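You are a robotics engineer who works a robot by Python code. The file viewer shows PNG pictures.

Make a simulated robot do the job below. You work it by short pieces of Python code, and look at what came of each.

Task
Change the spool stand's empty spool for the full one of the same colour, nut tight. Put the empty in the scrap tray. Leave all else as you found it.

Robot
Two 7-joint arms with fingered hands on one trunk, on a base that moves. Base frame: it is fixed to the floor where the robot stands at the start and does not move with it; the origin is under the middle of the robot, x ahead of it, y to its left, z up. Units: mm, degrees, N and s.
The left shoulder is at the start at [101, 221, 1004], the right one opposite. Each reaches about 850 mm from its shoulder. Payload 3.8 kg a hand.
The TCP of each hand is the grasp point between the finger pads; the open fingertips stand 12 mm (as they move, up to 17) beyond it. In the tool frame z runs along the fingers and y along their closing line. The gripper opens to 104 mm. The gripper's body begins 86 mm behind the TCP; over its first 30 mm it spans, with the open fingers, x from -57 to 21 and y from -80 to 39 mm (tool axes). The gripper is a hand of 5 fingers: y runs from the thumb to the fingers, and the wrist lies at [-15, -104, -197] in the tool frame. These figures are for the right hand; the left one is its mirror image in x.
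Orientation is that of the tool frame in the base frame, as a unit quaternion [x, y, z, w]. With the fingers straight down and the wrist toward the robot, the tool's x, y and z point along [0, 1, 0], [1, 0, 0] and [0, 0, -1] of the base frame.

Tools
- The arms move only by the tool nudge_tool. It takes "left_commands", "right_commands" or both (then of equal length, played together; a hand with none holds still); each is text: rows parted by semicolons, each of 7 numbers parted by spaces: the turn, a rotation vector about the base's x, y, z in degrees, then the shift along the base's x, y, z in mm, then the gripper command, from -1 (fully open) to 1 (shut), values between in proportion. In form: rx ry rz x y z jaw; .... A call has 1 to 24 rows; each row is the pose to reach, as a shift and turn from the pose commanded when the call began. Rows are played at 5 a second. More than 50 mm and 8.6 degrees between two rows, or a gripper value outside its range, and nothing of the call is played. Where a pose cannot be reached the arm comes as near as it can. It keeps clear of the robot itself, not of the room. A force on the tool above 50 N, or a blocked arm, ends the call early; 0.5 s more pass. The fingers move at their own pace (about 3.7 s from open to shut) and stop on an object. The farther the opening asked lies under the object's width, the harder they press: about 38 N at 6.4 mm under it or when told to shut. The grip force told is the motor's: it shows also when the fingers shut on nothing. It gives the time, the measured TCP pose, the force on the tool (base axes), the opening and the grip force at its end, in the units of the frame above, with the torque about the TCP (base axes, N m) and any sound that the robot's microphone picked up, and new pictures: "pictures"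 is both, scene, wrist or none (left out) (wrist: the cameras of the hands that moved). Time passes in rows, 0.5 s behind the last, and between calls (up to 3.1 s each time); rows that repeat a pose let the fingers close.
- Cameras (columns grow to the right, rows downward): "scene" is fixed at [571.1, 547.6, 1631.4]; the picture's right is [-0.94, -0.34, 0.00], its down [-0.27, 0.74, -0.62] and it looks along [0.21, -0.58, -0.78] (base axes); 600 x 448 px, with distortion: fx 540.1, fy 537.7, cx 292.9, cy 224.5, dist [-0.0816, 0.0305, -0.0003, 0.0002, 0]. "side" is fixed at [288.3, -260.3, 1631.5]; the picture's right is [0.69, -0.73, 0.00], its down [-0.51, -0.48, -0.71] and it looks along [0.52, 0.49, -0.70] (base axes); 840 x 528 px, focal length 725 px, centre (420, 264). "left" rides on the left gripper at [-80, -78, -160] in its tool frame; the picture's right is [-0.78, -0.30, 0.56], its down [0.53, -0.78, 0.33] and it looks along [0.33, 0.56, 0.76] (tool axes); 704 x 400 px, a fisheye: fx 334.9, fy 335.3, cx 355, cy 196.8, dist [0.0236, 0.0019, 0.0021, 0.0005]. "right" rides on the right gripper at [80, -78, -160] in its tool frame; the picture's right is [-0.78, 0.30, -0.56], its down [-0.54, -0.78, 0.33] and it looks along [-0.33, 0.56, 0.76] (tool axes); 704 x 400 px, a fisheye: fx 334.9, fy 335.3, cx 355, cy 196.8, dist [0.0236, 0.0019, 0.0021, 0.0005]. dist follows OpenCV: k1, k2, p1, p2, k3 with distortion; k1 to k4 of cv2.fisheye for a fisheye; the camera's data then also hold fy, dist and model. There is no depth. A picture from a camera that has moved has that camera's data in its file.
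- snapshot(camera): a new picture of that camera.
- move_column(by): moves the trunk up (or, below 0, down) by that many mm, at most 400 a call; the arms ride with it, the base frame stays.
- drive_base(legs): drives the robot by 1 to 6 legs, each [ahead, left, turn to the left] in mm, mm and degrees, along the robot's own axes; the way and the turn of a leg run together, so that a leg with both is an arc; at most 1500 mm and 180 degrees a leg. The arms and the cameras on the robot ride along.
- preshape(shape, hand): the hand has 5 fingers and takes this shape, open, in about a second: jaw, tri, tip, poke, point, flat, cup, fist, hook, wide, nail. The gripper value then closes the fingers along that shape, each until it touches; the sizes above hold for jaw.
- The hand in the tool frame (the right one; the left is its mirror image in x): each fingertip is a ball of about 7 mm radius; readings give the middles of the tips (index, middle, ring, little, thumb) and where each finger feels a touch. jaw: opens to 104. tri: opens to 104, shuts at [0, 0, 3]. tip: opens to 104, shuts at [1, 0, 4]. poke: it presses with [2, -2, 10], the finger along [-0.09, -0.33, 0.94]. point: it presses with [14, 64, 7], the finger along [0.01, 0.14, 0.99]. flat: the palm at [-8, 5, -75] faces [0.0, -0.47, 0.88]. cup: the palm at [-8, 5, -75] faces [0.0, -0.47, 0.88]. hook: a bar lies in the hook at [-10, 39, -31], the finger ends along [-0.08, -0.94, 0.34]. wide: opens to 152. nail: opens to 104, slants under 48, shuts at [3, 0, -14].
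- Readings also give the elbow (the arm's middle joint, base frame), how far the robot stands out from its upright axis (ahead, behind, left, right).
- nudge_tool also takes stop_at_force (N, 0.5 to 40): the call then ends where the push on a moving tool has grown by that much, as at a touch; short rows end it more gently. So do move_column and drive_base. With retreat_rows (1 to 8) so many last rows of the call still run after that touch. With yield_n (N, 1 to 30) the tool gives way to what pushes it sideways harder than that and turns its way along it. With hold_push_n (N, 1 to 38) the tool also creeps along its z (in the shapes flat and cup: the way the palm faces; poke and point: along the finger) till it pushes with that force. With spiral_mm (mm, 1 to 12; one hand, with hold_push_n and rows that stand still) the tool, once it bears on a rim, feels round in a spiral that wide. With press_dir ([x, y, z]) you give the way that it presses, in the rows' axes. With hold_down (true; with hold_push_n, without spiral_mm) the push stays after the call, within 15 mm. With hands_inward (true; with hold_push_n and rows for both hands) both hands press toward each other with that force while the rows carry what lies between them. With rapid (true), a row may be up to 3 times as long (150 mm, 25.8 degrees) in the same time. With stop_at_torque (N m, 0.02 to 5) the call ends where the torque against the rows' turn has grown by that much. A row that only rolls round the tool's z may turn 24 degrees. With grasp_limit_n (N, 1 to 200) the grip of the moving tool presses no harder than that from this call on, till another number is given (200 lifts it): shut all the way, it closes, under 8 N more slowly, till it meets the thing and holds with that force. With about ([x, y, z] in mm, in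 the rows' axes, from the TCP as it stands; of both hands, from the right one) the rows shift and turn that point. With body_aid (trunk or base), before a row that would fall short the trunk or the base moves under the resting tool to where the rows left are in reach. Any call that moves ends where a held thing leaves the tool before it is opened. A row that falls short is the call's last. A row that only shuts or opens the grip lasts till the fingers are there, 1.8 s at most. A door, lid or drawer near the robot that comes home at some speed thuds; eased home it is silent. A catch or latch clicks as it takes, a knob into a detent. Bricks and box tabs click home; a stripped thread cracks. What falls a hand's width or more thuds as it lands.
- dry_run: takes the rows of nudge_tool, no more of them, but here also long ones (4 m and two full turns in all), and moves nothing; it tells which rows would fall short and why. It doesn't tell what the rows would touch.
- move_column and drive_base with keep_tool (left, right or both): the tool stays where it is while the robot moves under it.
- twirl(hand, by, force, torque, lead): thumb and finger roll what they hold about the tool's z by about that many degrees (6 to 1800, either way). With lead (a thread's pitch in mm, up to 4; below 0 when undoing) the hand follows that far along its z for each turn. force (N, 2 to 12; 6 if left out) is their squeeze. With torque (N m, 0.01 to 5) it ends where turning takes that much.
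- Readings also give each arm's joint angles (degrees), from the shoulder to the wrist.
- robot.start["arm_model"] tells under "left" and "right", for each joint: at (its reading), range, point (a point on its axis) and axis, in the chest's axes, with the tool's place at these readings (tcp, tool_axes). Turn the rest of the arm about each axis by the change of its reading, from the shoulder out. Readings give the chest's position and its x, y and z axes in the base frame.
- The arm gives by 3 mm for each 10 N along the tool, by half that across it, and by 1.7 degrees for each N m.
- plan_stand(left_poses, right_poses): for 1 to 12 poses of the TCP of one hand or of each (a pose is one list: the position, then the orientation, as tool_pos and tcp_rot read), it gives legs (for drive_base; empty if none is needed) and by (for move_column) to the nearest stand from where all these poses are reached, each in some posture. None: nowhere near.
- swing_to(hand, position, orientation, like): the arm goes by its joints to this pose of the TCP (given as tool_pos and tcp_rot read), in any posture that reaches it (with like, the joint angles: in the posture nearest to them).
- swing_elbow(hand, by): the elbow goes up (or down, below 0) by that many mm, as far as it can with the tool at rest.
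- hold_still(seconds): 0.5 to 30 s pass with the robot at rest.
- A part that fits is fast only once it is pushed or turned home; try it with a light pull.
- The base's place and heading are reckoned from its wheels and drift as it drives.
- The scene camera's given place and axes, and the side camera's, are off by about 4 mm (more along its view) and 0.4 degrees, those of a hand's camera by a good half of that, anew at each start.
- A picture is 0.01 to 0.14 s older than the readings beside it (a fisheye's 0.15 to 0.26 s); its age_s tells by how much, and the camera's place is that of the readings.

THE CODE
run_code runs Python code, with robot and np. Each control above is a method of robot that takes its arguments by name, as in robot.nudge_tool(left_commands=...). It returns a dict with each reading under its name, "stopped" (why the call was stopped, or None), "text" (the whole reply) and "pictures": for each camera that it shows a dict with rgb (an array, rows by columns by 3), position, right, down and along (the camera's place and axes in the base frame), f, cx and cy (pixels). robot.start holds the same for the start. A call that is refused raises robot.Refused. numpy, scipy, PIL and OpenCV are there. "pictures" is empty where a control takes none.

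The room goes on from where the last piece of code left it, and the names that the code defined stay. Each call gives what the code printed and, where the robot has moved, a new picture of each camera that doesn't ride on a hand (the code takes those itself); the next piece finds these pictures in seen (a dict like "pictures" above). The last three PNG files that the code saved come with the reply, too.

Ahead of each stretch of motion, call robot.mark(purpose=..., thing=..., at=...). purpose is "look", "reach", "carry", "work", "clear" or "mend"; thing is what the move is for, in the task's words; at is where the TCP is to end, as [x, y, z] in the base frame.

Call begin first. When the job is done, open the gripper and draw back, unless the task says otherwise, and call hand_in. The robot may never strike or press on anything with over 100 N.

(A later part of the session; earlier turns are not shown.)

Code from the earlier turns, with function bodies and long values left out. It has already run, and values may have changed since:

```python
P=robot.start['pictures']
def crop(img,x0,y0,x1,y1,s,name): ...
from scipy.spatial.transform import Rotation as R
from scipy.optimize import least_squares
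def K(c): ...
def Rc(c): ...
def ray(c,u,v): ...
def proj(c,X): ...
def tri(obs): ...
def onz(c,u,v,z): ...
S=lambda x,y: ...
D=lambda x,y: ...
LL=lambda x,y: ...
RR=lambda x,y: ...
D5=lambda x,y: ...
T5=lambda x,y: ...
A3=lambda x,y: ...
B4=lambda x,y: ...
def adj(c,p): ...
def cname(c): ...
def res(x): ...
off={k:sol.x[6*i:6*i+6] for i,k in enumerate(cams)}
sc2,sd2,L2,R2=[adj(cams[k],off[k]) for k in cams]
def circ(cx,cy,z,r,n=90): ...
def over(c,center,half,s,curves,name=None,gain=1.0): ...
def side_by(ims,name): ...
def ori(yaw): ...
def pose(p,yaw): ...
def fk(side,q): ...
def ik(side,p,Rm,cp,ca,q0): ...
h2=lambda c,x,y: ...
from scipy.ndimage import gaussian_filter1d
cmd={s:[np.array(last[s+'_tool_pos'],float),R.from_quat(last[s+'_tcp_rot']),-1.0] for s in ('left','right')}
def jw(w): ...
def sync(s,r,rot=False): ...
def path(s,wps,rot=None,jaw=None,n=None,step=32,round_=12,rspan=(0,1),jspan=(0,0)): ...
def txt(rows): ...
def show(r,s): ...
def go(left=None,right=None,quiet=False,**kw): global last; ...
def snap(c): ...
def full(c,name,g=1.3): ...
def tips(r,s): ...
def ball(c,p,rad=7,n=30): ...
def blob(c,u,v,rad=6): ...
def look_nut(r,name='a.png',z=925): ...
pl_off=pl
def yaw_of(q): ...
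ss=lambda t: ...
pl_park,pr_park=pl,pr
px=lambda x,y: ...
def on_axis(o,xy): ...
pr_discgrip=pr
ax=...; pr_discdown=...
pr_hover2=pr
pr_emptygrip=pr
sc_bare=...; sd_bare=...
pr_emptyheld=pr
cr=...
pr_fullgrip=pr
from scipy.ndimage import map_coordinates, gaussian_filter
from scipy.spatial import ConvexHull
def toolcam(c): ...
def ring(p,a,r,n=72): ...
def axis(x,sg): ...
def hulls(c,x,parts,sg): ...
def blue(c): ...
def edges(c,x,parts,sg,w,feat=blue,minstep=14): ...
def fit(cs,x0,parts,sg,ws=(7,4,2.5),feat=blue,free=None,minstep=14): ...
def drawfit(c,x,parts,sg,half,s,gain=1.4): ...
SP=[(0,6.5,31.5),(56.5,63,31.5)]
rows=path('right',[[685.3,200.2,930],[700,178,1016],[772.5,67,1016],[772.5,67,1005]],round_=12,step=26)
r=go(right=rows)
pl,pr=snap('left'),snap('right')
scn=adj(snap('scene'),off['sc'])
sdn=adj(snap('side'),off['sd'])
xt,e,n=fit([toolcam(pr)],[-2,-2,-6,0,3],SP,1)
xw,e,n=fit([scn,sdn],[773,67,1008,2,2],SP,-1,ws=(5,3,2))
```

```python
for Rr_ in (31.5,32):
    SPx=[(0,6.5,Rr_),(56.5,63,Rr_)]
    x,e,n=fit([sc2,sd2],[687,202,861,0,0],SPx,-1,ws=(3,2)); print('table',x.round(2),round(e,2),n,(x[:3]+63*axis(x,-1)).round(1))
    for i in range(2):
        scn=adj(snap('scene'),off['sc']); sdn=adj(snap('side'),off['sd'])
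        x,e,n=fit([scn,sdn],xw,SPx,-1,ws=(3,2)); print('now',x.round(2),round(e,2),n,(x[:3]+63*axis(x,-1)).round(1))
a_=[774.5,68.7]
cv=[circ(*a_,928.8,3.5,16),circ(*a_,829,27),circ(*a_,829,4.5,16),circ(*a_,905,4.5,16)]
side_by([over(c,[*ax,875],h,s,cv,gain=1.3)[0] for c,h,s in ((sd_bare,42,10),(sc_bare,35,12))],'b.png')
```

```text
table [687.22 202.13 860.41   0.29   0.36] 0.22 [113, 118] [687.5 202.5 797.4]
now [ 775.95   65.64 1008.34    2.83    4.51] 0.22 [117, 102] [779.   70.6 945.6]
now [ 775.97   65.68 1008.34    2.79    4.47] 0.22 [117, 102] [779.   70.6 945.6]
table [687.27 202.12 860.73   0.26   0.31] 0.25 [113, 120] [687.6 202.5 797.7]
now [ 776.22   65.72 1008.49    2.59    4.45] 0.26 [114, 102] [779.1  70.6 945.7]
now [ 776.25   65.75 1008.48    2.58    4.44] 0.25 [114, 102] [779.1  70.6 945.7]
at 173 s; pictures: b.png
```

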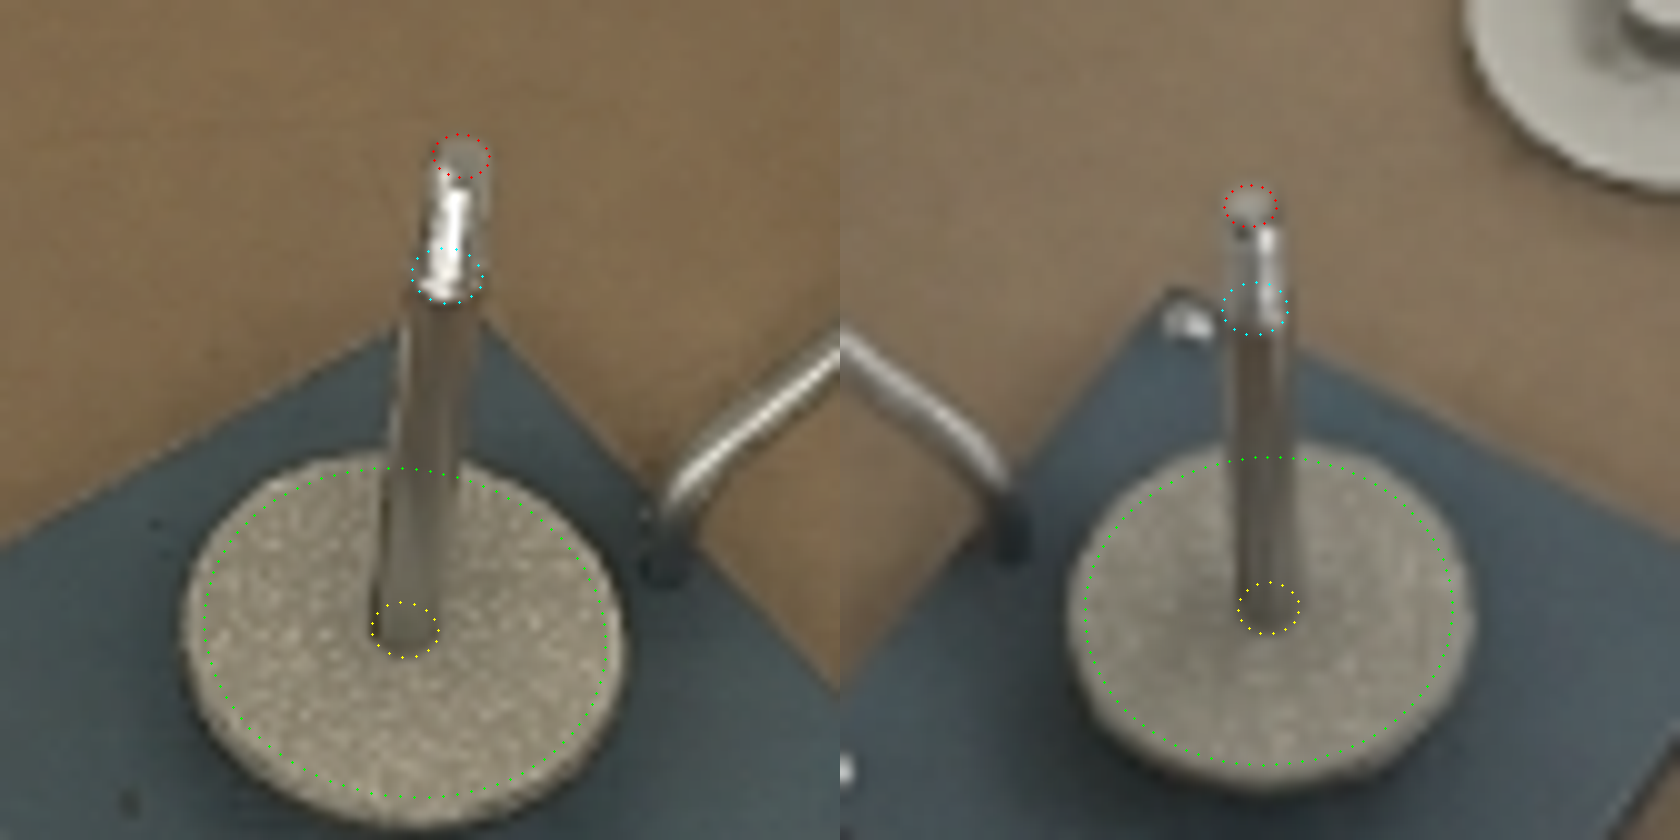

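```python
SPIN=np.array([774.5,68.7,928.8])
def spool_now(x0):
    global scn,sdn
    scn=adj(snap('scene'),off['sc']); sdn=adj(snap('side'),off['sd'])
    x,e,n=fit([scn,sdn],x0,SP,-1,ws=(4,3,2)); xr=x.copy(); x=x-[.2,0,0,.3,.35]
    print('spool',x.round(2),round(e,2),n,'bottom-spindle',(x[:3]+63*axis(x,-1)-SPIN).round(1)); return x
x=xw-[.2,0,0,.3,.35]; a=axis(x,-1); b=x[:3]+63*a
Q=R.align_vectors([[0,0,-1.]],[a])[0]
tcpw=cmd['right'][0]+[0.8,1.4,-1.5]
new=SPIN+[0,0,4]-Q.apply(b-tcpw); print(new-tcpw,np.degrees(Q.as_rotvec()))
r=go(right=path('right',[cmd['right'][0]+new-tcpw],rot=Q*cmd['right'][1],n=4),quiet=True); print(r['right_tool_pos'],r['right_contact_force'],r['stopped'])
x=spool_now([774.5,68.7,996,0,0])
side_by([drawfit(scn,x,SP,-1,42,7),drawfit(sdn,x,SP,-1,55,5)],'b.png')
```

```text
[ -1.49872541   2.71095723 -12.57725041] [-4.12295235  2.46693521  0.        ]
[771.8, 68.1, 992.3] [-1.3, -0.4, -3.6] None
spool [774.2   68.35 995.91   0.07   0.3 ] 0.21 [114, 104] bottom-spindle [-0.2 -0.   4.1]
at 174 s; pictures: scene, side, b.png
```

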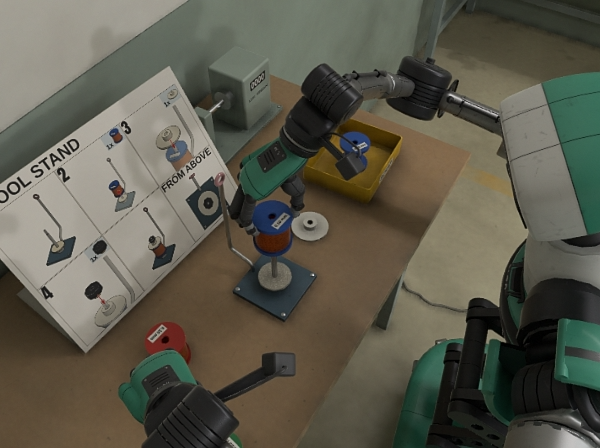

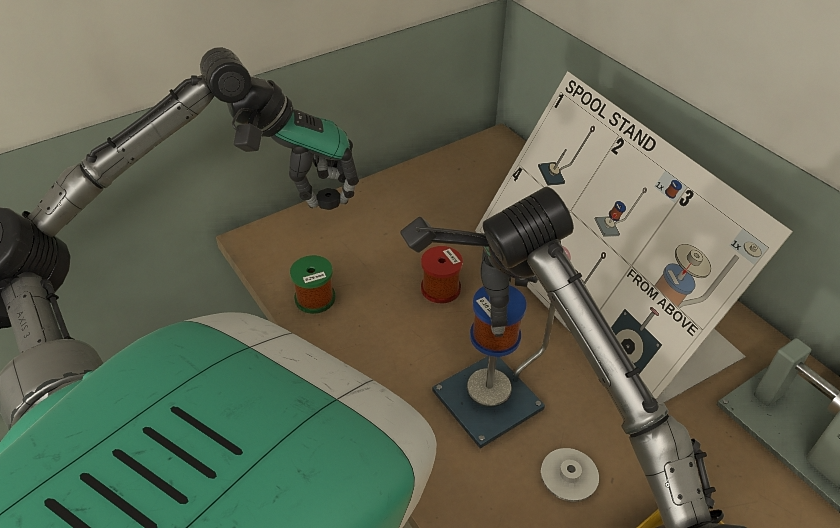

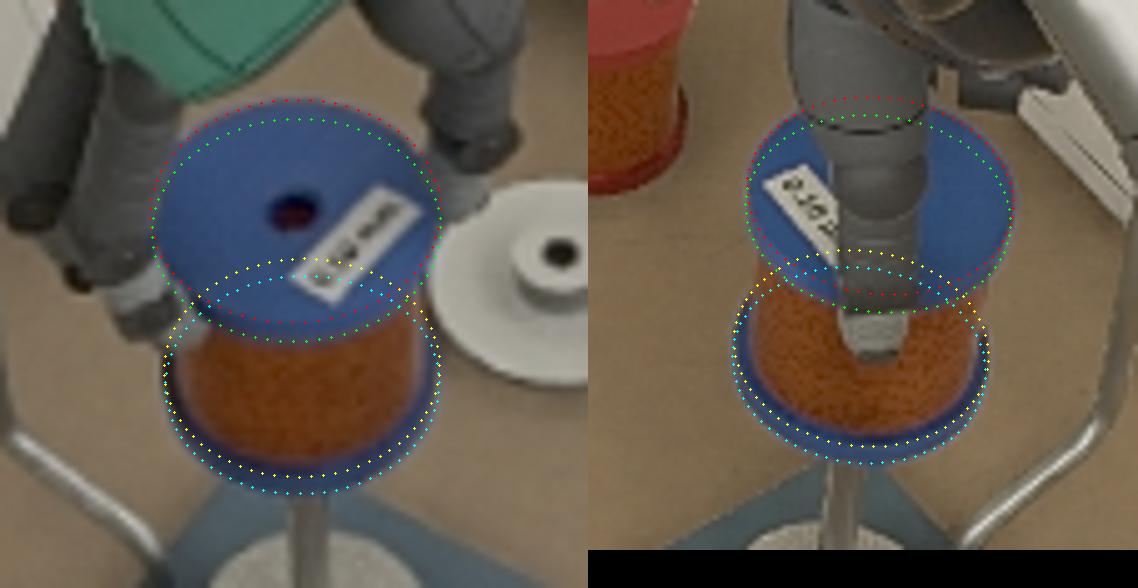

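```python
c0=cmd['right'][0].copy()
zs=list(np.arange(5,101,5))+[102.5,105,107,109]
rows=np.array([[0,0,0,0.2,0.1,-z,1] for z in zs])
r=go(right=rows,stop_at_force=6)
cmd['right'][0][:2]=c0[:2]+[.2,.1]
x=spool_now([774.5,68.7,996-(c0[2]-cmd['right'][0][2]),0,0])
pl,pr=snap('left'),snap('right')
side_by([drawfit(scn,x,SP,-1,42,7),cr(pr,250,190,410,340,4),over(pl,[*ax,865],50,6,[],gain=1.4)[0]],'b.png')
```

```text
clock: 179.8
right_tool_pos: [771.0, 69.5, 890.3]
right_tcp_rot: [0.423, 0.905, -0.041, -0.004]
right_contact_force: [-0.1, -2.1, -1.8]
right_wrist_torque: [-0.03, 0.04, 0.01]
right_gripper_width: 46.9
right_gripper_force: 21.5
right_shape: tri
right_fingertips: [[7.7, 32.3, 4.8], [-9.4, 32.2, 3.9], [-25.2, -4.3, -67.1], [-37.4, -4.7, -69.5], [-1.5, -33.7, 3.4]]
right_touch: [[7.0, 29.0, -0.2], [-8.0, 29.7, 3.3], -, -, [-0.8, -28.5, 2.6]]
right_joint angles: [102.8, 18.5, -68.0, 99.1, 66.3, -85.3, 35.1]
right_elbow: [619.8, -293.4, 981.5]
right joints allow a turn about the tool's z of: [120.0, -110.0]
robot x, y, heading: [236.9, 2.3, -0.3]
chest position: [297.9, -1.2, 1012.7]
stopped in row 24 (right hand): the force on the tool changed by as much as was asked; the commanded pose now lies on the row's line, as far along as the tool got
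stopped: stopped in row 24 (right hand): the force on the tool changed by as much as was asked; the commanded pose now lies on the row's line, as far along as the tool got
spool [774.07  69.3  892.82  -0.22   0.2 ] 0.24 [94, 97] bottom-spindle [ -0.7   0.8 -99. ]
at 180 s; pictures: scene, side, b.png
```

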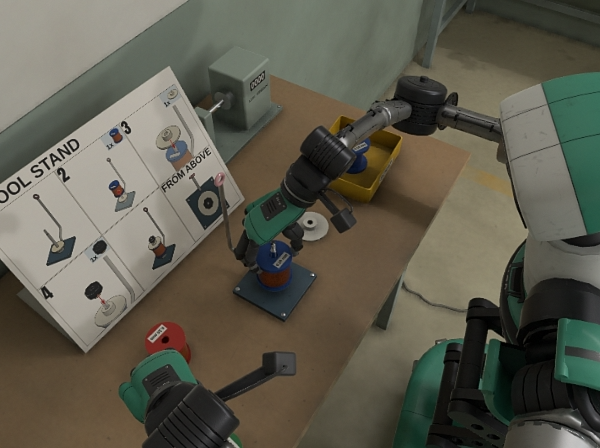

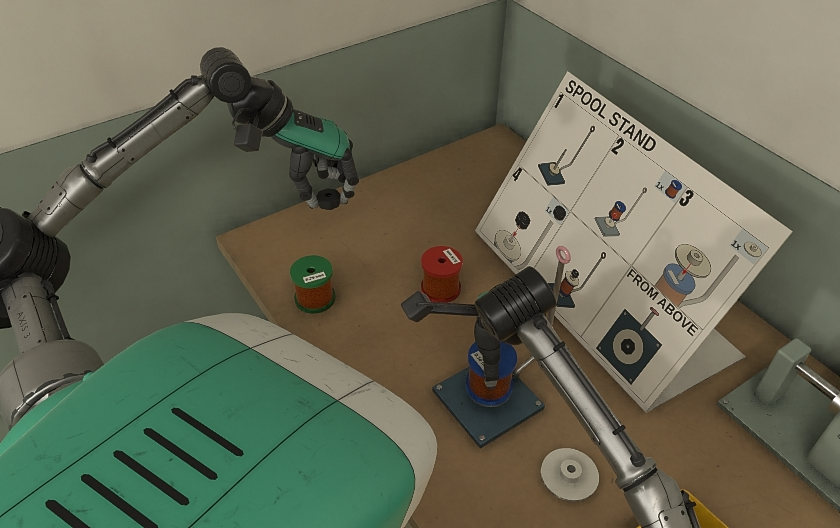

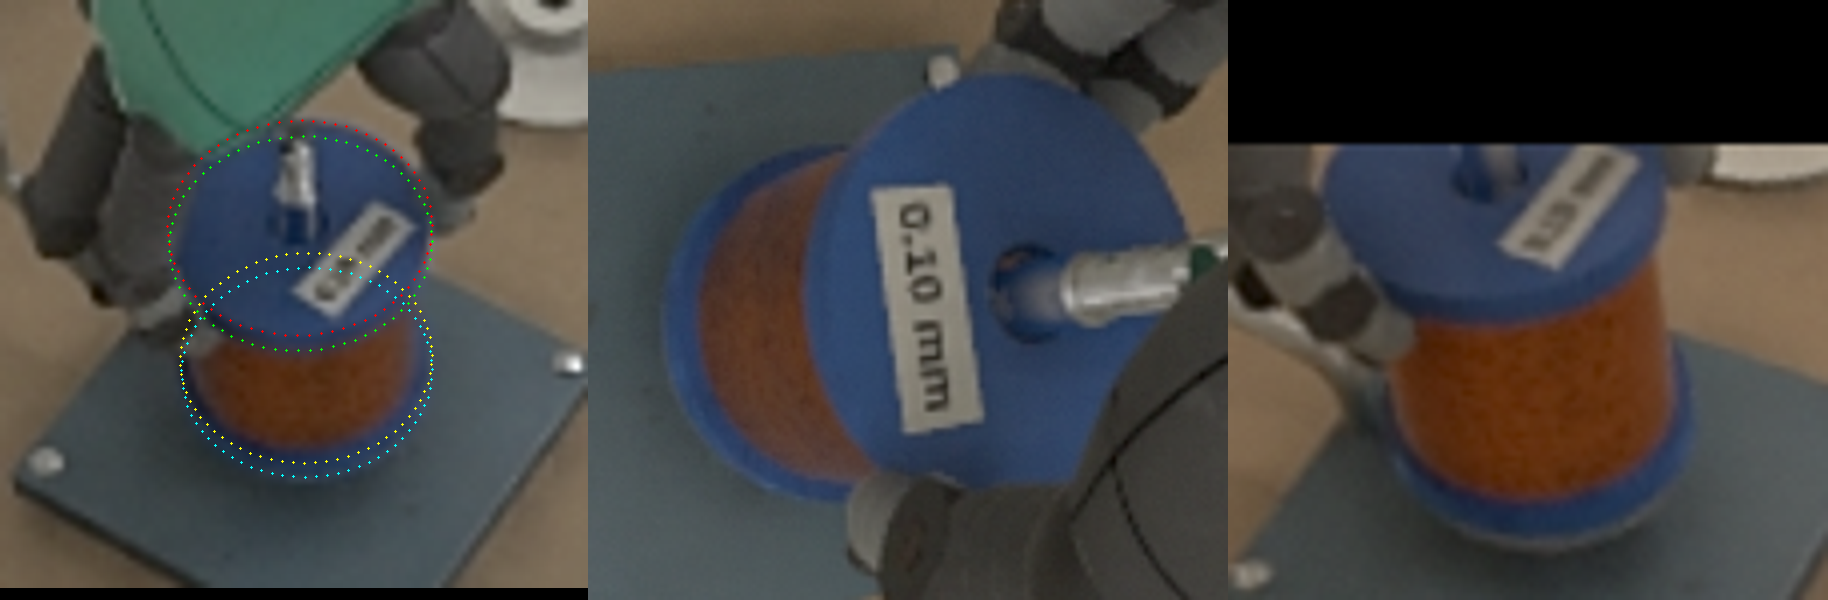

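```python
robot.mark(purpose='clear',thing='full blue spool',at=[771,69,955])
r=go(right=np.array([[0,0,0,0,0,0,jw(78)]]),quiet=True); print(r['right_gripper_width'],r['right_contact_force'],r['right_tool_pos'],r.get('right_touch'))
robot.mark(purpose='reach',thing='disc',at=[755,-80,817])
c0=cmd['right'][0].copy()
rows=path('right',[[c0[0],c0[1],966],[757,-50,966],[755,-80,890],[755,-80,824]],rot=ori(40),jaw=jw(37),jspan=(0.2,0.2),round_=10,rspan=(0.1,0.7))
r=go(right=rows)
pr=snap('right')
side_by([cr(c,250,190,410,350,5) for c in (pr_discdown,pr)],'b.png')
x=spool_now([774.5,68.7,892,0,0])
```

```text
78.7 [-0.3, 0.1, 0.0] [772.3, 71.0, 889.2] None
clock: 184.8
right_tool_pos: [754.3, -79.1, 822.1]
right_tcp_rot: [0.424, 0.906, -0.003, 0.0]
right_contact_force: [-0.6, -0.5, 0.7]
right_wrist_torque: [0.03, -0.01, -0.01]
right_gripper_width: 36.9
right_gripper_force: 0.0
right_shape: tri
right_fingertips: [[8.3, 24.9, 3.9], [-9.4, 24.7, 2.8], [-25.0, -6.7, -55.0], [-36.5, -8.3, -62.1], [-0.1, -25.4, 2.6]]
right_joint angles: [84.0, 50.3, -59.7, 121.6, 66.1, -73.8, 25.5]
right_elbow: [526.9, -429.9, 928.6]
right joints allow a turn about the tool's z of: [170.0, -190.0]
robot x, y, heading: [236.9, 2.3, -0.3]
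chest position: [299.0, -0.3, 1014.1]
stopped: None
spool [774.25  69.26 892.99  -0.37   0.17] 0.24 [102, 115] bottom-spindle [ -0.7   0.8 -98.8]
at 185 s; pictures: scene, side, b.png
```

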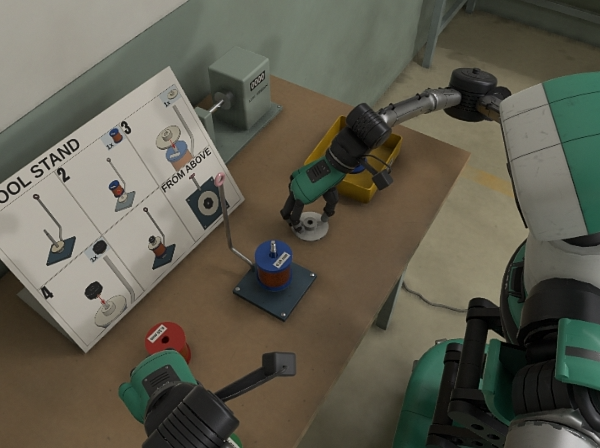

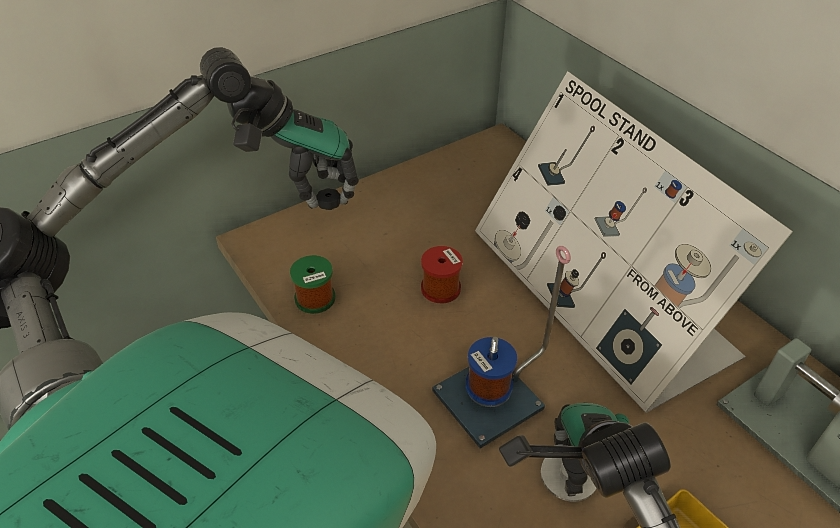

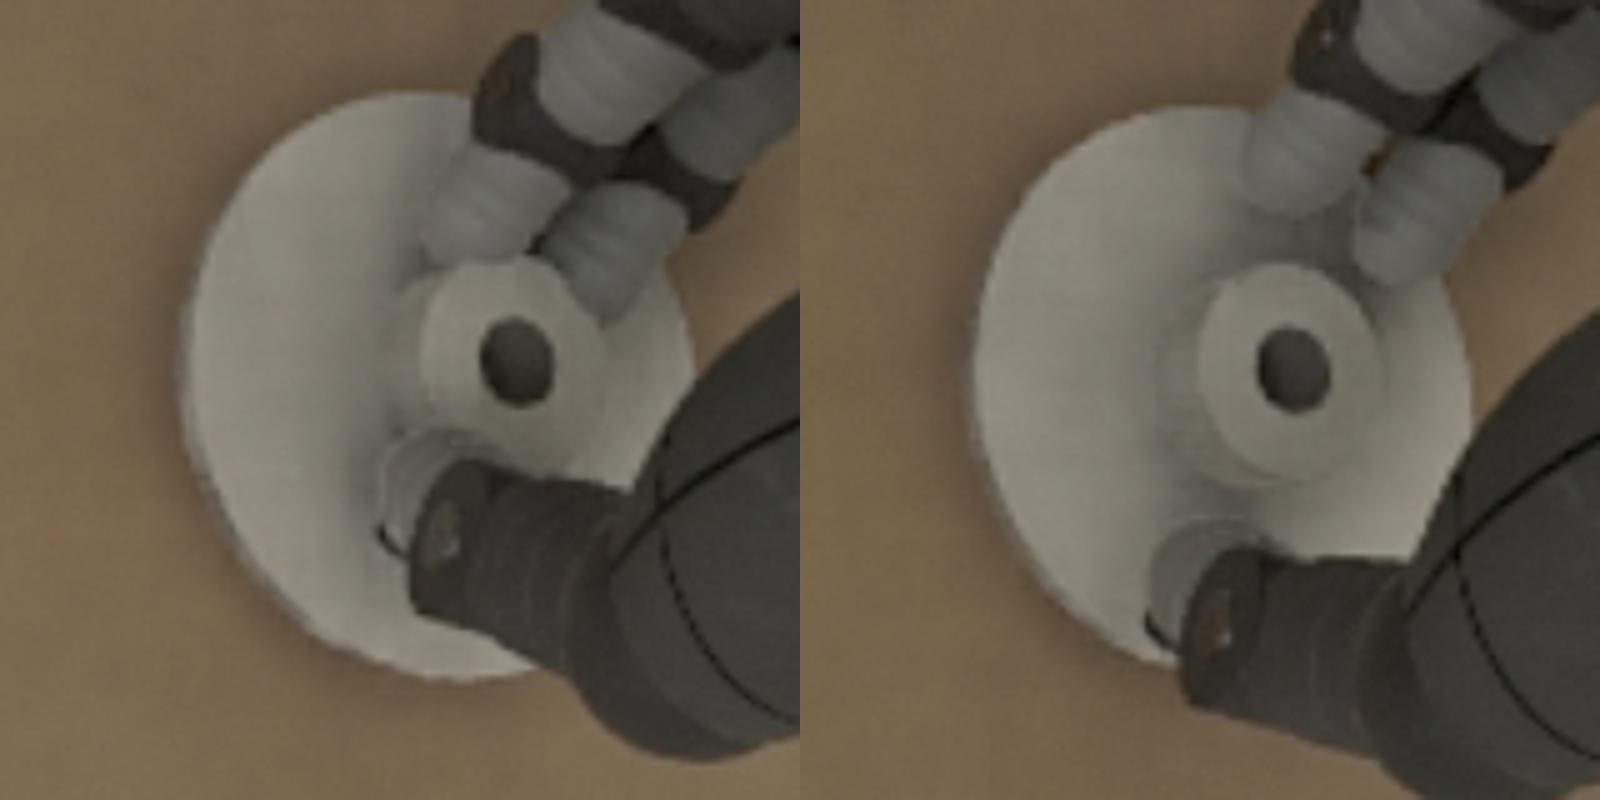

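```python
rows=np.array([[0,0,0,0,0,-1.5*i,jw(37)] for i in range(1,9)])
r=go(right=rows,stop_at_force=2.5,quiet=True); print(r['right_tool_pos'],r['right_contact_force'],r['stopped'],r.get('right_touch'))
cmd['right'][0][:2]=[755,-80]
r=go(right=np.array([[0,0,0,0,0,0,1.0]]*2),grasp_limit_n=10,quiet=True); print(r['right_gripper_width'],r['right_gripper_force'],r['right_contact_force'],r.get('right_touch'))
if 17<r['right_gripper_width']<25:
    robot.mark(purpose='carry',thing='disc',at=[771,67,913])
    rows=path('right',[[755,-80,900],[759,-40,972],[771.3,67,972],[771.3,67,955]],round_=9,step=26)
    r=go(right=rows)
    pr=snap('right'); scn=adj(snap('scene'),off['sc']); sdn=adj(snap('side'),off['sd'])
    side_by([cr(pr,250,190,410,350,4)]+[over(c,[*SPIN[:2],938],h,s,[circ(*SPIN[:2],940,37),circ(*SPIN[:2],936,37)],gain=1.2)[0] for c,h,s in ((scn,36,8),(sdn,42,7))],'b.png')
```

```text
[755.2, -78.6, 816.8] [-0.5, -0.8, 1.4] stopped in row 7 (right hand): the force on the tool changed by as much as was asked; the commanded pose now lies on the row's line, as far along as the tool got [None, None, None, None, [4.0, -30.3, 12.0]]
19.7 9.8 [-0.4, -0.9, 3.6] [[7.5, 14.0, 6.2], [-7.3, 15.2, 2.6], None, None, [0.2, -11.2, 4.0]]
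clock: 192.7
right_tool_pos: [771.7, 68.7, 953.9]
right_tcp_rot: [0.423, 0.906, -0.001, 0.001]
right_contact_force: [-0.1, -0.1, -0.9]
right_wrist_torque: [0.0, 0.0, -0.01]
right_gripper_width: 19.6
right_gripper_force: 10.2
right_shape: tri
right_fingertips: [[9.3, 16.3, 3.7], [-9.4, 20.3, 2.9], [-26.0, -3.8, -65.9], [-36.6, -4.7, -71.4], [0.9, -14.4, 3.6]]
right_touch: [[4.7, 13.3, 4.4], [-8.6, 15.1, 2.8], -, -, [0.3, -9.4, 3.1]]
right_joint angles: [106.2, 18.5, -62.2, 98.9, 68.8, -87.4, 34.8]
right_elbow: [620.4, -291.0, 1003.7]
right joints allow a turn about the tool's z of: [130.0, -110.0]
robot x, y, heading: [236.9, 2.3, -0.3]
chest position: [299.0, -0.3, 1014.1]
stopped: None
at 193 s; pictures: scene, side, b.png
```

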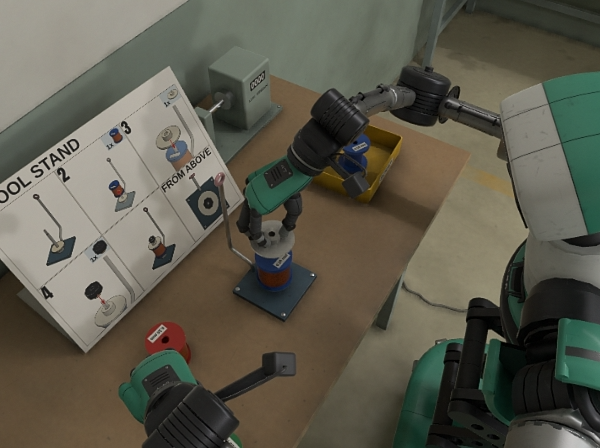

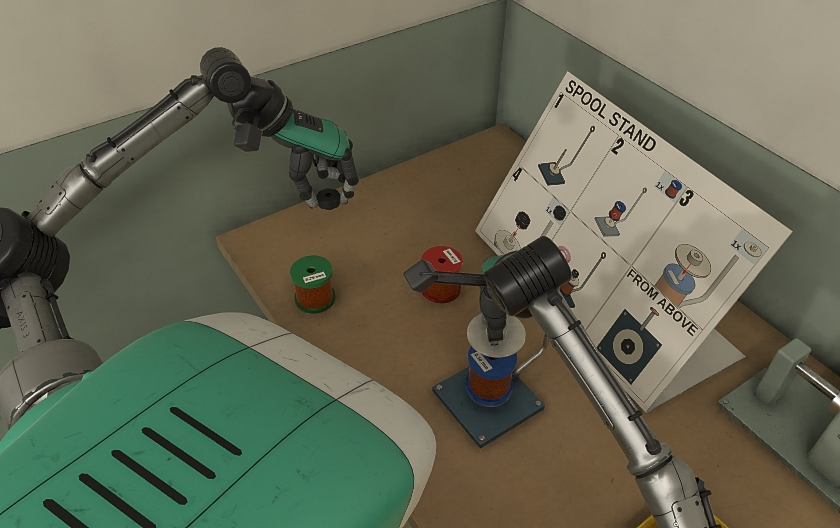

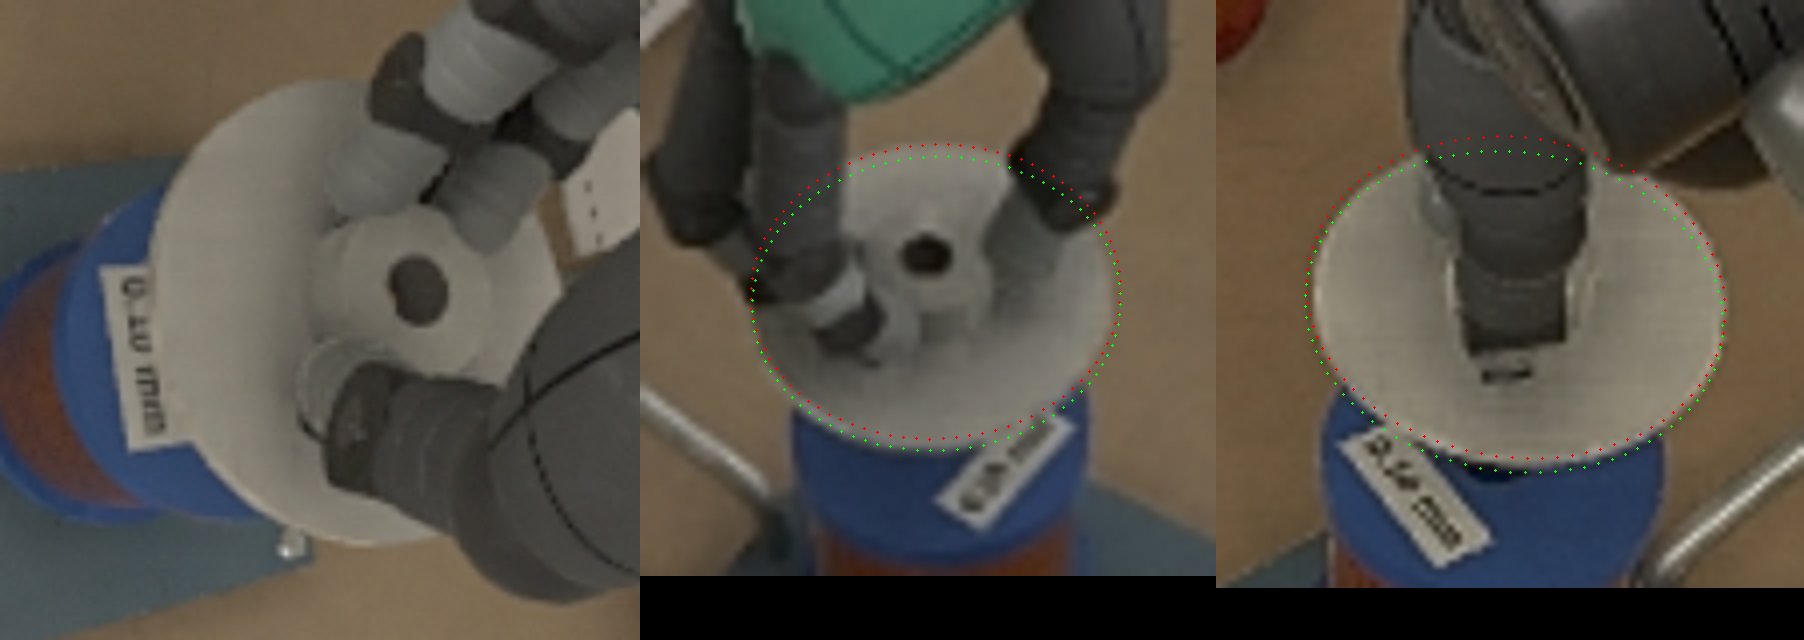

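```python
def white(c):
    f=c['rgb'].astype(float); return f.min(2)
DP=[(0,4,36.5)]
xs,e,n=fit([sc2,sd2],[774.5,68.7,897,0,0],DP,-1,ws=(3,2),feat=white,free=[0,1,2]); print('start',xs.round(2),e,n)
xd,e,n=fit([scn,sdn],[774.5,68.7,940,0,0],DP,-1,ws=(3,2),feat=white,free=[0,1,2]); print('now',xd.round(2),e,n)
xd5,e,n=fit([scn,sdn],xd,DP,-1,ws=(2,2),feat=white); print('now5',xd5.round(2),e,n)
for c in (pr_discgrip,pr_discdown,pr):
    x,e,n=fit([toolcam(c)],[-3,2,12,0,0],DP,1,ws=(6,3,2),feat=white); print(x.round(2),round(e,2),n)
print('hole',onz(scn,*(np.array(over(scn,[*SPIN[:2],938],36,8,[])[1][:2])+(np.array([927-640,256])+.5)/8-.5),xd[2]+11.5))
```

```text
start [774.35  68.61 898.16   0.     0.  ] 0.22663650184085782 [64, 62]
now [776.1   69.05 939.18   0.     0.  ] 0.23750491865061463 [45, 63]
now5 [775.99  68.93 939.16   0.12  -1.64] 0.22363280431122234 [44, 63]
[-3.41 -1.07 11.45  0.2   0.46] 0.05 [41]
[-4.05 -1.02 10.11  2.3  -2.4 ] 0.24 [48]
[-4.53 -1.23 11.38 -1.25 -0.84] 0.16 [41]
hole [775.8  69.3 950.7]
at 193 s; pictures: none, as the robot has not moved
```

```python
c0=cmd['right'][0].copy()
rows=np.array([[0,0,0,-1.2,-.3,-1,1]]+[[0,0,0,-1.5,-.4,-z,1] for z in (3,6,10,14,18,22,26,30,34,37,40,42,44,46)])
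r=go(right=rows,stop_at_force=4)
cmd['right'][0][:2]=c0[:2]+[-1.5,-.4]
pl,pr=snap('left'),snap('right'); scn=adj(snap('scene'),off['sc']); sdn=adj(snap('side'),off['sd'])
xd,e,n=fit([scn,sdn],[774.5,68.7,939-(c0[2]-1-cmd['right'][0][2]),0,0],DP,-1,ws=(3,2),feat=white,free=[0,1,2]); print('now',xd.round(2),e,n)
side_by([cr(pr,250,190,410,350,4),drawfit(scn,xd,DP,-1,36,8),over(pl,[*ax,865],50,6,[],gain=1.4)[0]],'b.png')
```

```text
clock: 195.3
right_tool_pos: [770.7, 67.6, 925.2]
right_tcp_rot: [0.423, 0.906, -0.001, 0.001]
right_contact_force: [-0.2, 0.6, 0.2]
right_wrist_torque: [0.02, 0.0, 0.02]
right_gripper_width: 20.3
right_gripper_force: 8.4
right_shape: tri
right_fingertips: [[7.4, 14.8, 4.5], [-9.0, 19.0, 3.7], [-26.0, -3.8, -65.9], [-36.6, -4.7, -71.4], [-0.2, -15.9, 2.9]]
right_touch: [[4.6, 11.7, 4.5], [-7.5, 13.6, 3.9], -, -, [0.2, -10.9, 3.0]]
right_joint angles: [103.0, 20.0, -63.6, 101.6, 66.3, -85.4, 35.6]
right_elbow: [618.6, -298.4, 984.9]
right joints allow a turn about the tool's z of: [130.0, -110.0]
robot x, y, heading: [236.9, 2.3, -0.3]
chest position: [298.8, -0.2, 1014.1]
stopped in row 11 (right hand): the force on the tool changed by as much as was asked; the commanded pose now lies on the row's line, as far along as the tool got
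stopped: stopped in row 11 (right hand): the force on the tool changed by as much as was asked; the commanded pose now lies on the row's line, as far along as the tool got
now [774.46  67.73 911.09   0.     0.  ] 0.21794641100856893 [48, 59]
at 195 s; pictures: scene, side, b.png
```

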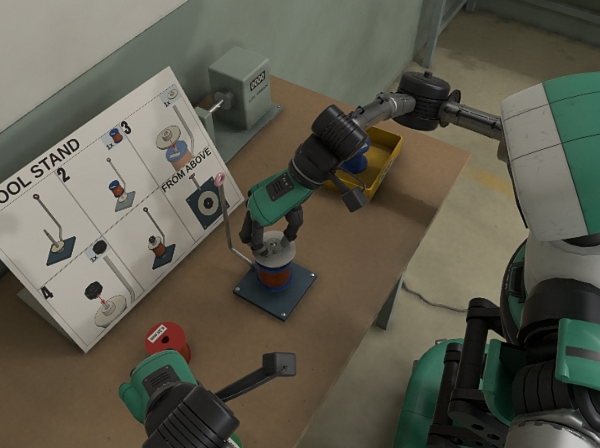

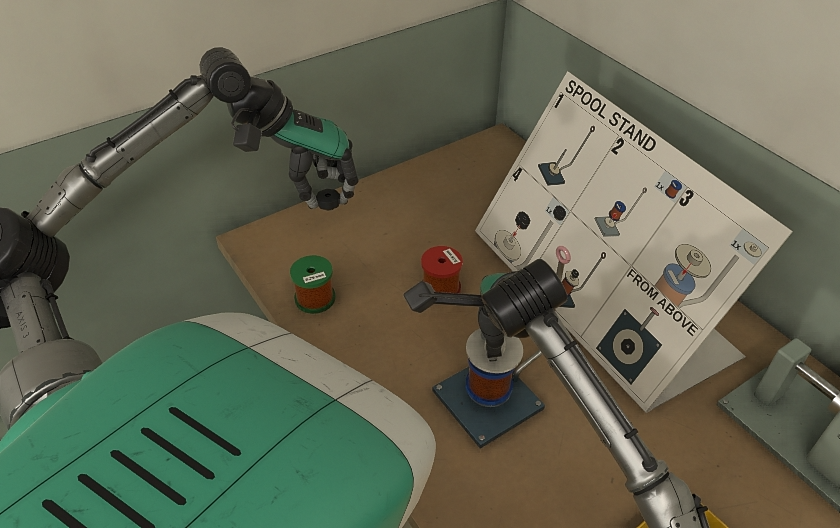

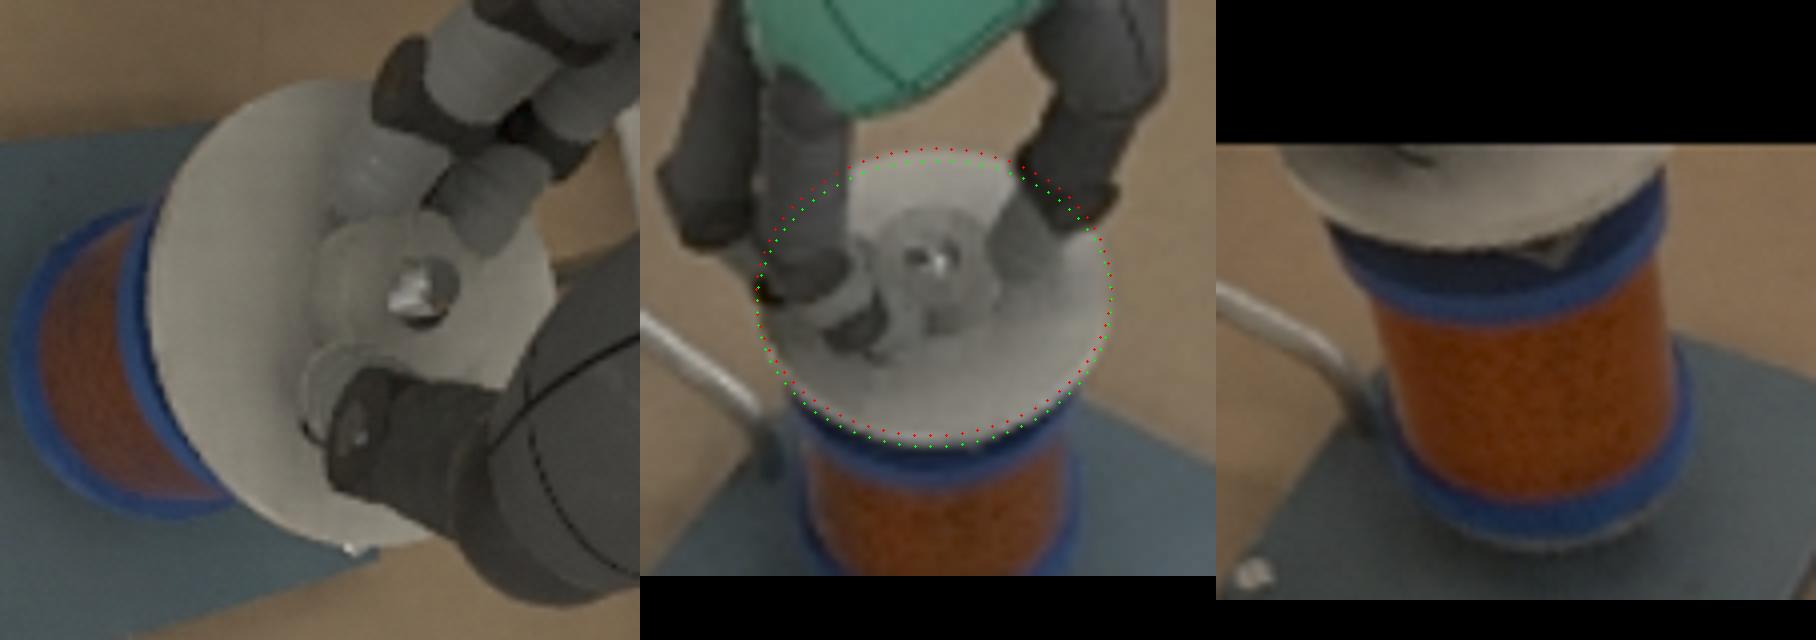

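```python
c0=cmd['right'][0].copy()
rows=np.array([[0,0,0,-.1,.9,.2,1]]+[[0,0,0,-.1,1.1,-z,1] for z in (0.3,2,5,8,11,13,15,17)])
r=go(right=rows,stop_at_force=4,quiet=True); print(r['right_tool_pos'],r['right_contact_force'],r['stopped'])
cmd['right'][0][:2]=c0[:2]+[-.1,1.1]
pl,pr=snap('left'),snap('right'); scn=adj(snap('scene'),off['sc']); sdn=adj(snap('side'),off['sd'])
xd,e,n=fit([scn,sdn],[774.5,68.7,911-(c0[2]-cmd['right'][0][2]),0,0],DP,-1,ws=(3,2),feat=white,free=[0,1,2]); print('now',xd.round(2),e,n)
side_by([cr(pr,250,190,410,350,4),drawfit(scn,xd,DP,-1,36,8),over(pl,[*ax,865],50,6,[],gain=1.4)[0]],'b.png')
side_by([cr(c,310,205,420,315,7,1.8) for c in (pl_off,pl_park,pl)],'a.png')
```

```text
[770.6, 68.1, 913.1] [-0.9, 1.2, 1.2] stopped in row 9 (right hand): the force on the tool changed by as much as was asked; the commanded pose now lies on the row's line, as far along as the tool got
now [774.48  68.77 897.99   0.     0.  ] 0.16943536335611498 [50, 55]
at 198 s; pictures: scene, side, b.png
```

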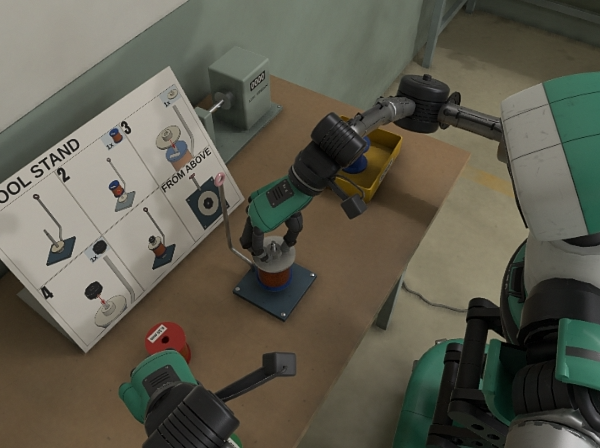

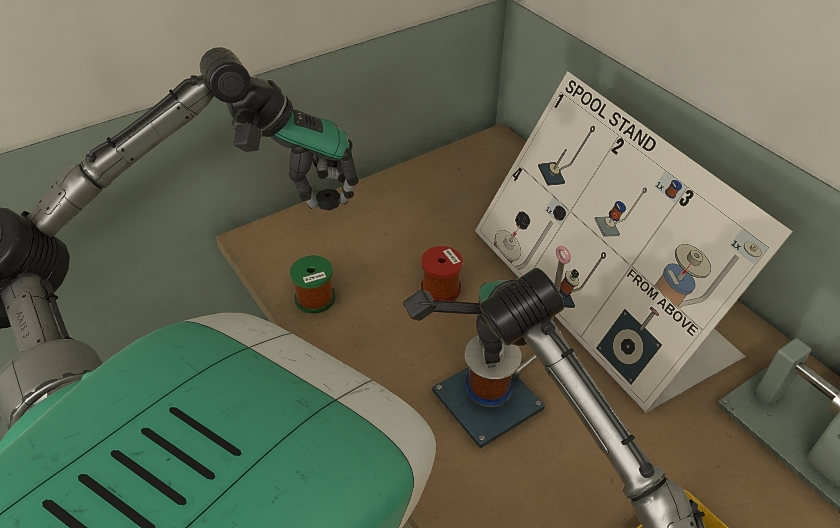

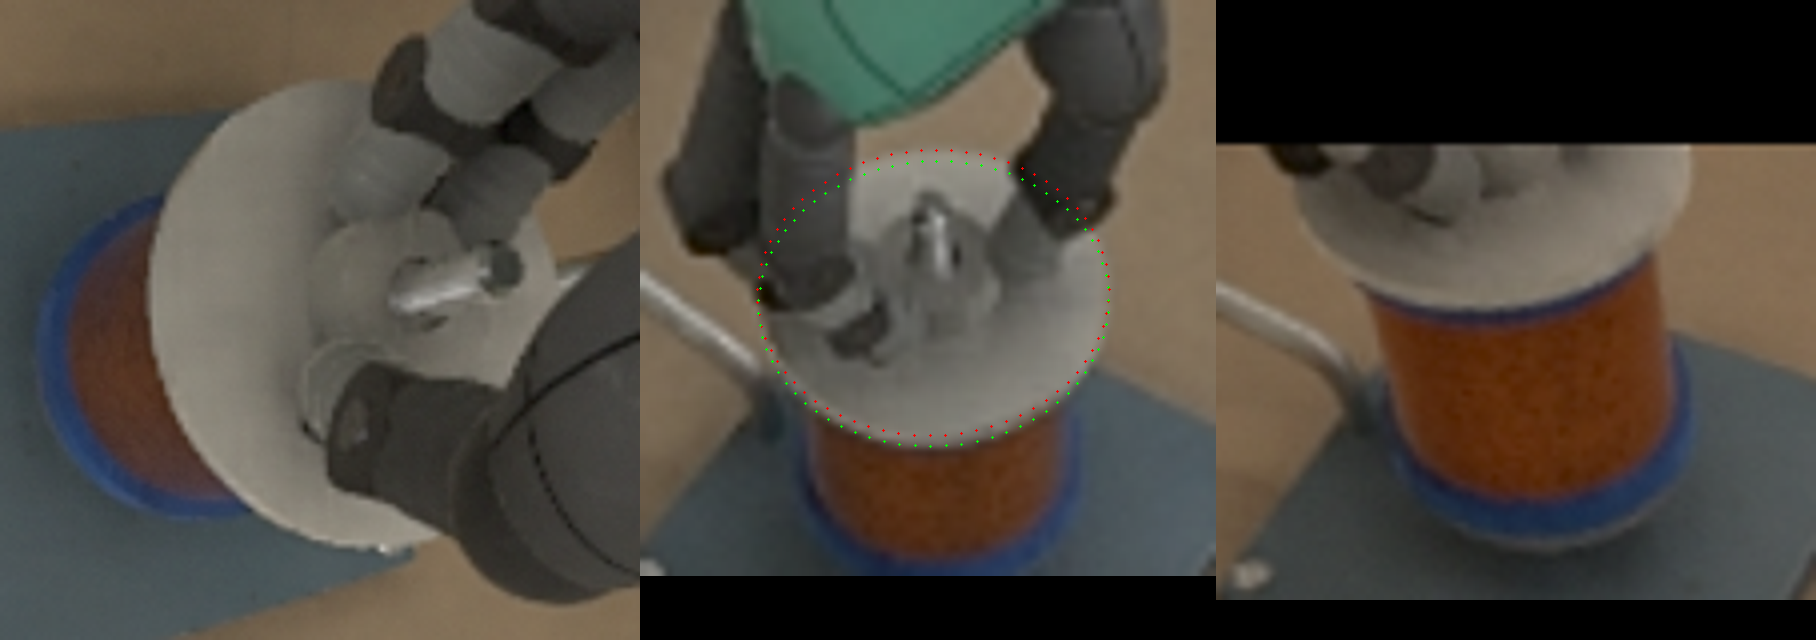

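View /workdir/runs/start0/a.png

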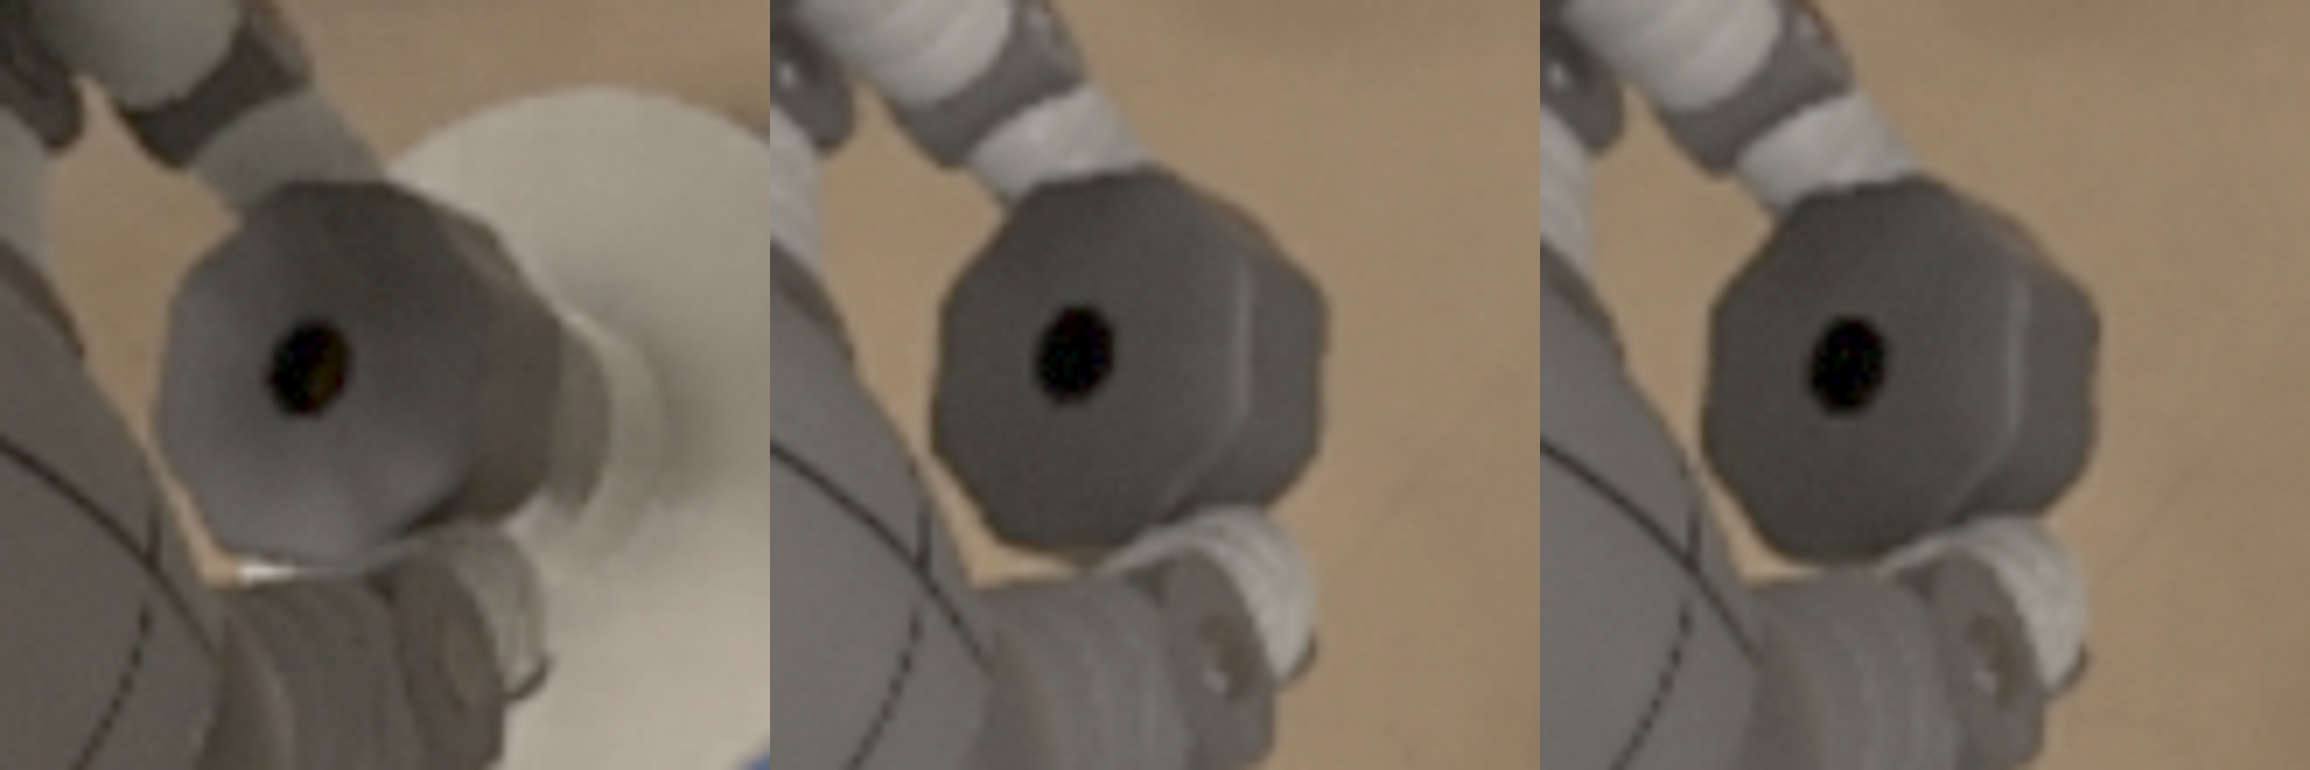

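```python
def camat(p,yaw):
    t=toolcam(pr); Rm=ori(yaw); d=dict(t); d['position']=np.array(p)+Rm.apply(t['position'])
    for k in ('right','down','along'): d[k]=Rm.apply(t[k])
    return d
park=[735,-150,975]; print(proj(camat(park,40),[SPIN,SPIN+[0,0,30]]),camat(park,40)['position'])
robot.mark(purpose='clear',thing='disc',at=park)
r=go(right=np.array([[0,0,0,0,0,0,jw(38)]]),quiet=True); print(r['right_gripper_width'],r['right_contact_force'])
c0=cmd['right'][0].copy()
r=go(right=path('right',[[c0[0],c0[1],970],[755,-30,975],park],round_=10),quiet=True); print(r['right_tool_pos'],r['stopped'])
rows=path('left',[[772,130,980],[773.6,67.6,972],[773.6,67.6,951]],rot=ori(80),round_=8,rspan=(0,0.95),n=22)
d=robot.dry_run(left_commands=txt(np.r_[rows,[rows[-1]+[0,0,0,0,0,-22,0]]])); print(d['text'])
if 'every row is in reach' in d['text']:
    robot.mark(purpose='carry',thing='nut',at=[774,68,931])
    r=go(left=rows)
    pl,pr=snap('left'),snap('right'); scn=adj(snap('scene'),off['sc']); sdn=adj(snap('side'),off['sd'])
    cv=[circ(*SPIN[:2],953,16.5,40),circ(*SPIN[:2],940,16.5,40)]
    side_by([cr(pl,310,200,480,340,4,1.7)]+[over(c,[*SPIN[:2],935],h,s,cv,gain=1.6)[0] for c,h,s in ((scn,28,10),(sdn,31,9))],'b.png')
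    over(pr,[*ax,935],50,9,[],'a.png',gain=1.6)
```

```text
[[259.22066094  24.28198816]
 [271.98491993   0.89138934]] [ 623.44250244 -139.17527191 1135.        ]
41.4 [-0.4, -0.4, 0.6]
[733.6, -150.9, 975.5] None
every row is in reach
left fingertips at the last pose, as now bent (base frame): [[778.0, 87.0, 926.0], [765.0, 67.0, 988.0], [749.0, 68.0, 995.0], [736.0, 68.0, 1000.0], [770.0, 47.0, 926.0]]
clock: 207.0
left_tool_pos: [774.2, 67.7, 951.0]
left_tcp_rot: [0.086, 0.996, 0.005, 0.002]
left_contact_force: [-0.5, -0.3, 0.1]
left_wrist_torque: [-0.01, 0.01, -0.02]
left_gripper_width: 26.1
left_gripper_force: 9.6
left_shape: tip
left_fingertips: [[-0.7, 19.1, 4.7], [9.1, -2.0, -59.0], [24.8, -3.8, -65.8], [36.2, -5.8, -71.6], [-0.4, -21.4, 3.2]]
left_touch: [[-0.3, 15.2, 3.8], -, -, -, [0.4, -15.9, 3.6]]
left_joint angles: [148.4, 10.3, -114.6, 84.6, 107.2, -110.7, 140.2]
left_elbow: [569.7, 243.4, 1180.6]
left joints allow a turn about the tool's z of: [250.0, -50.0]
robot x, y, heading: [236.9, 2.3, -0.3]
chest position: [298.7, -0.3, 1016.7]
stopped: None
at 207 s; pictures: scene, side, b.png, a.png
```

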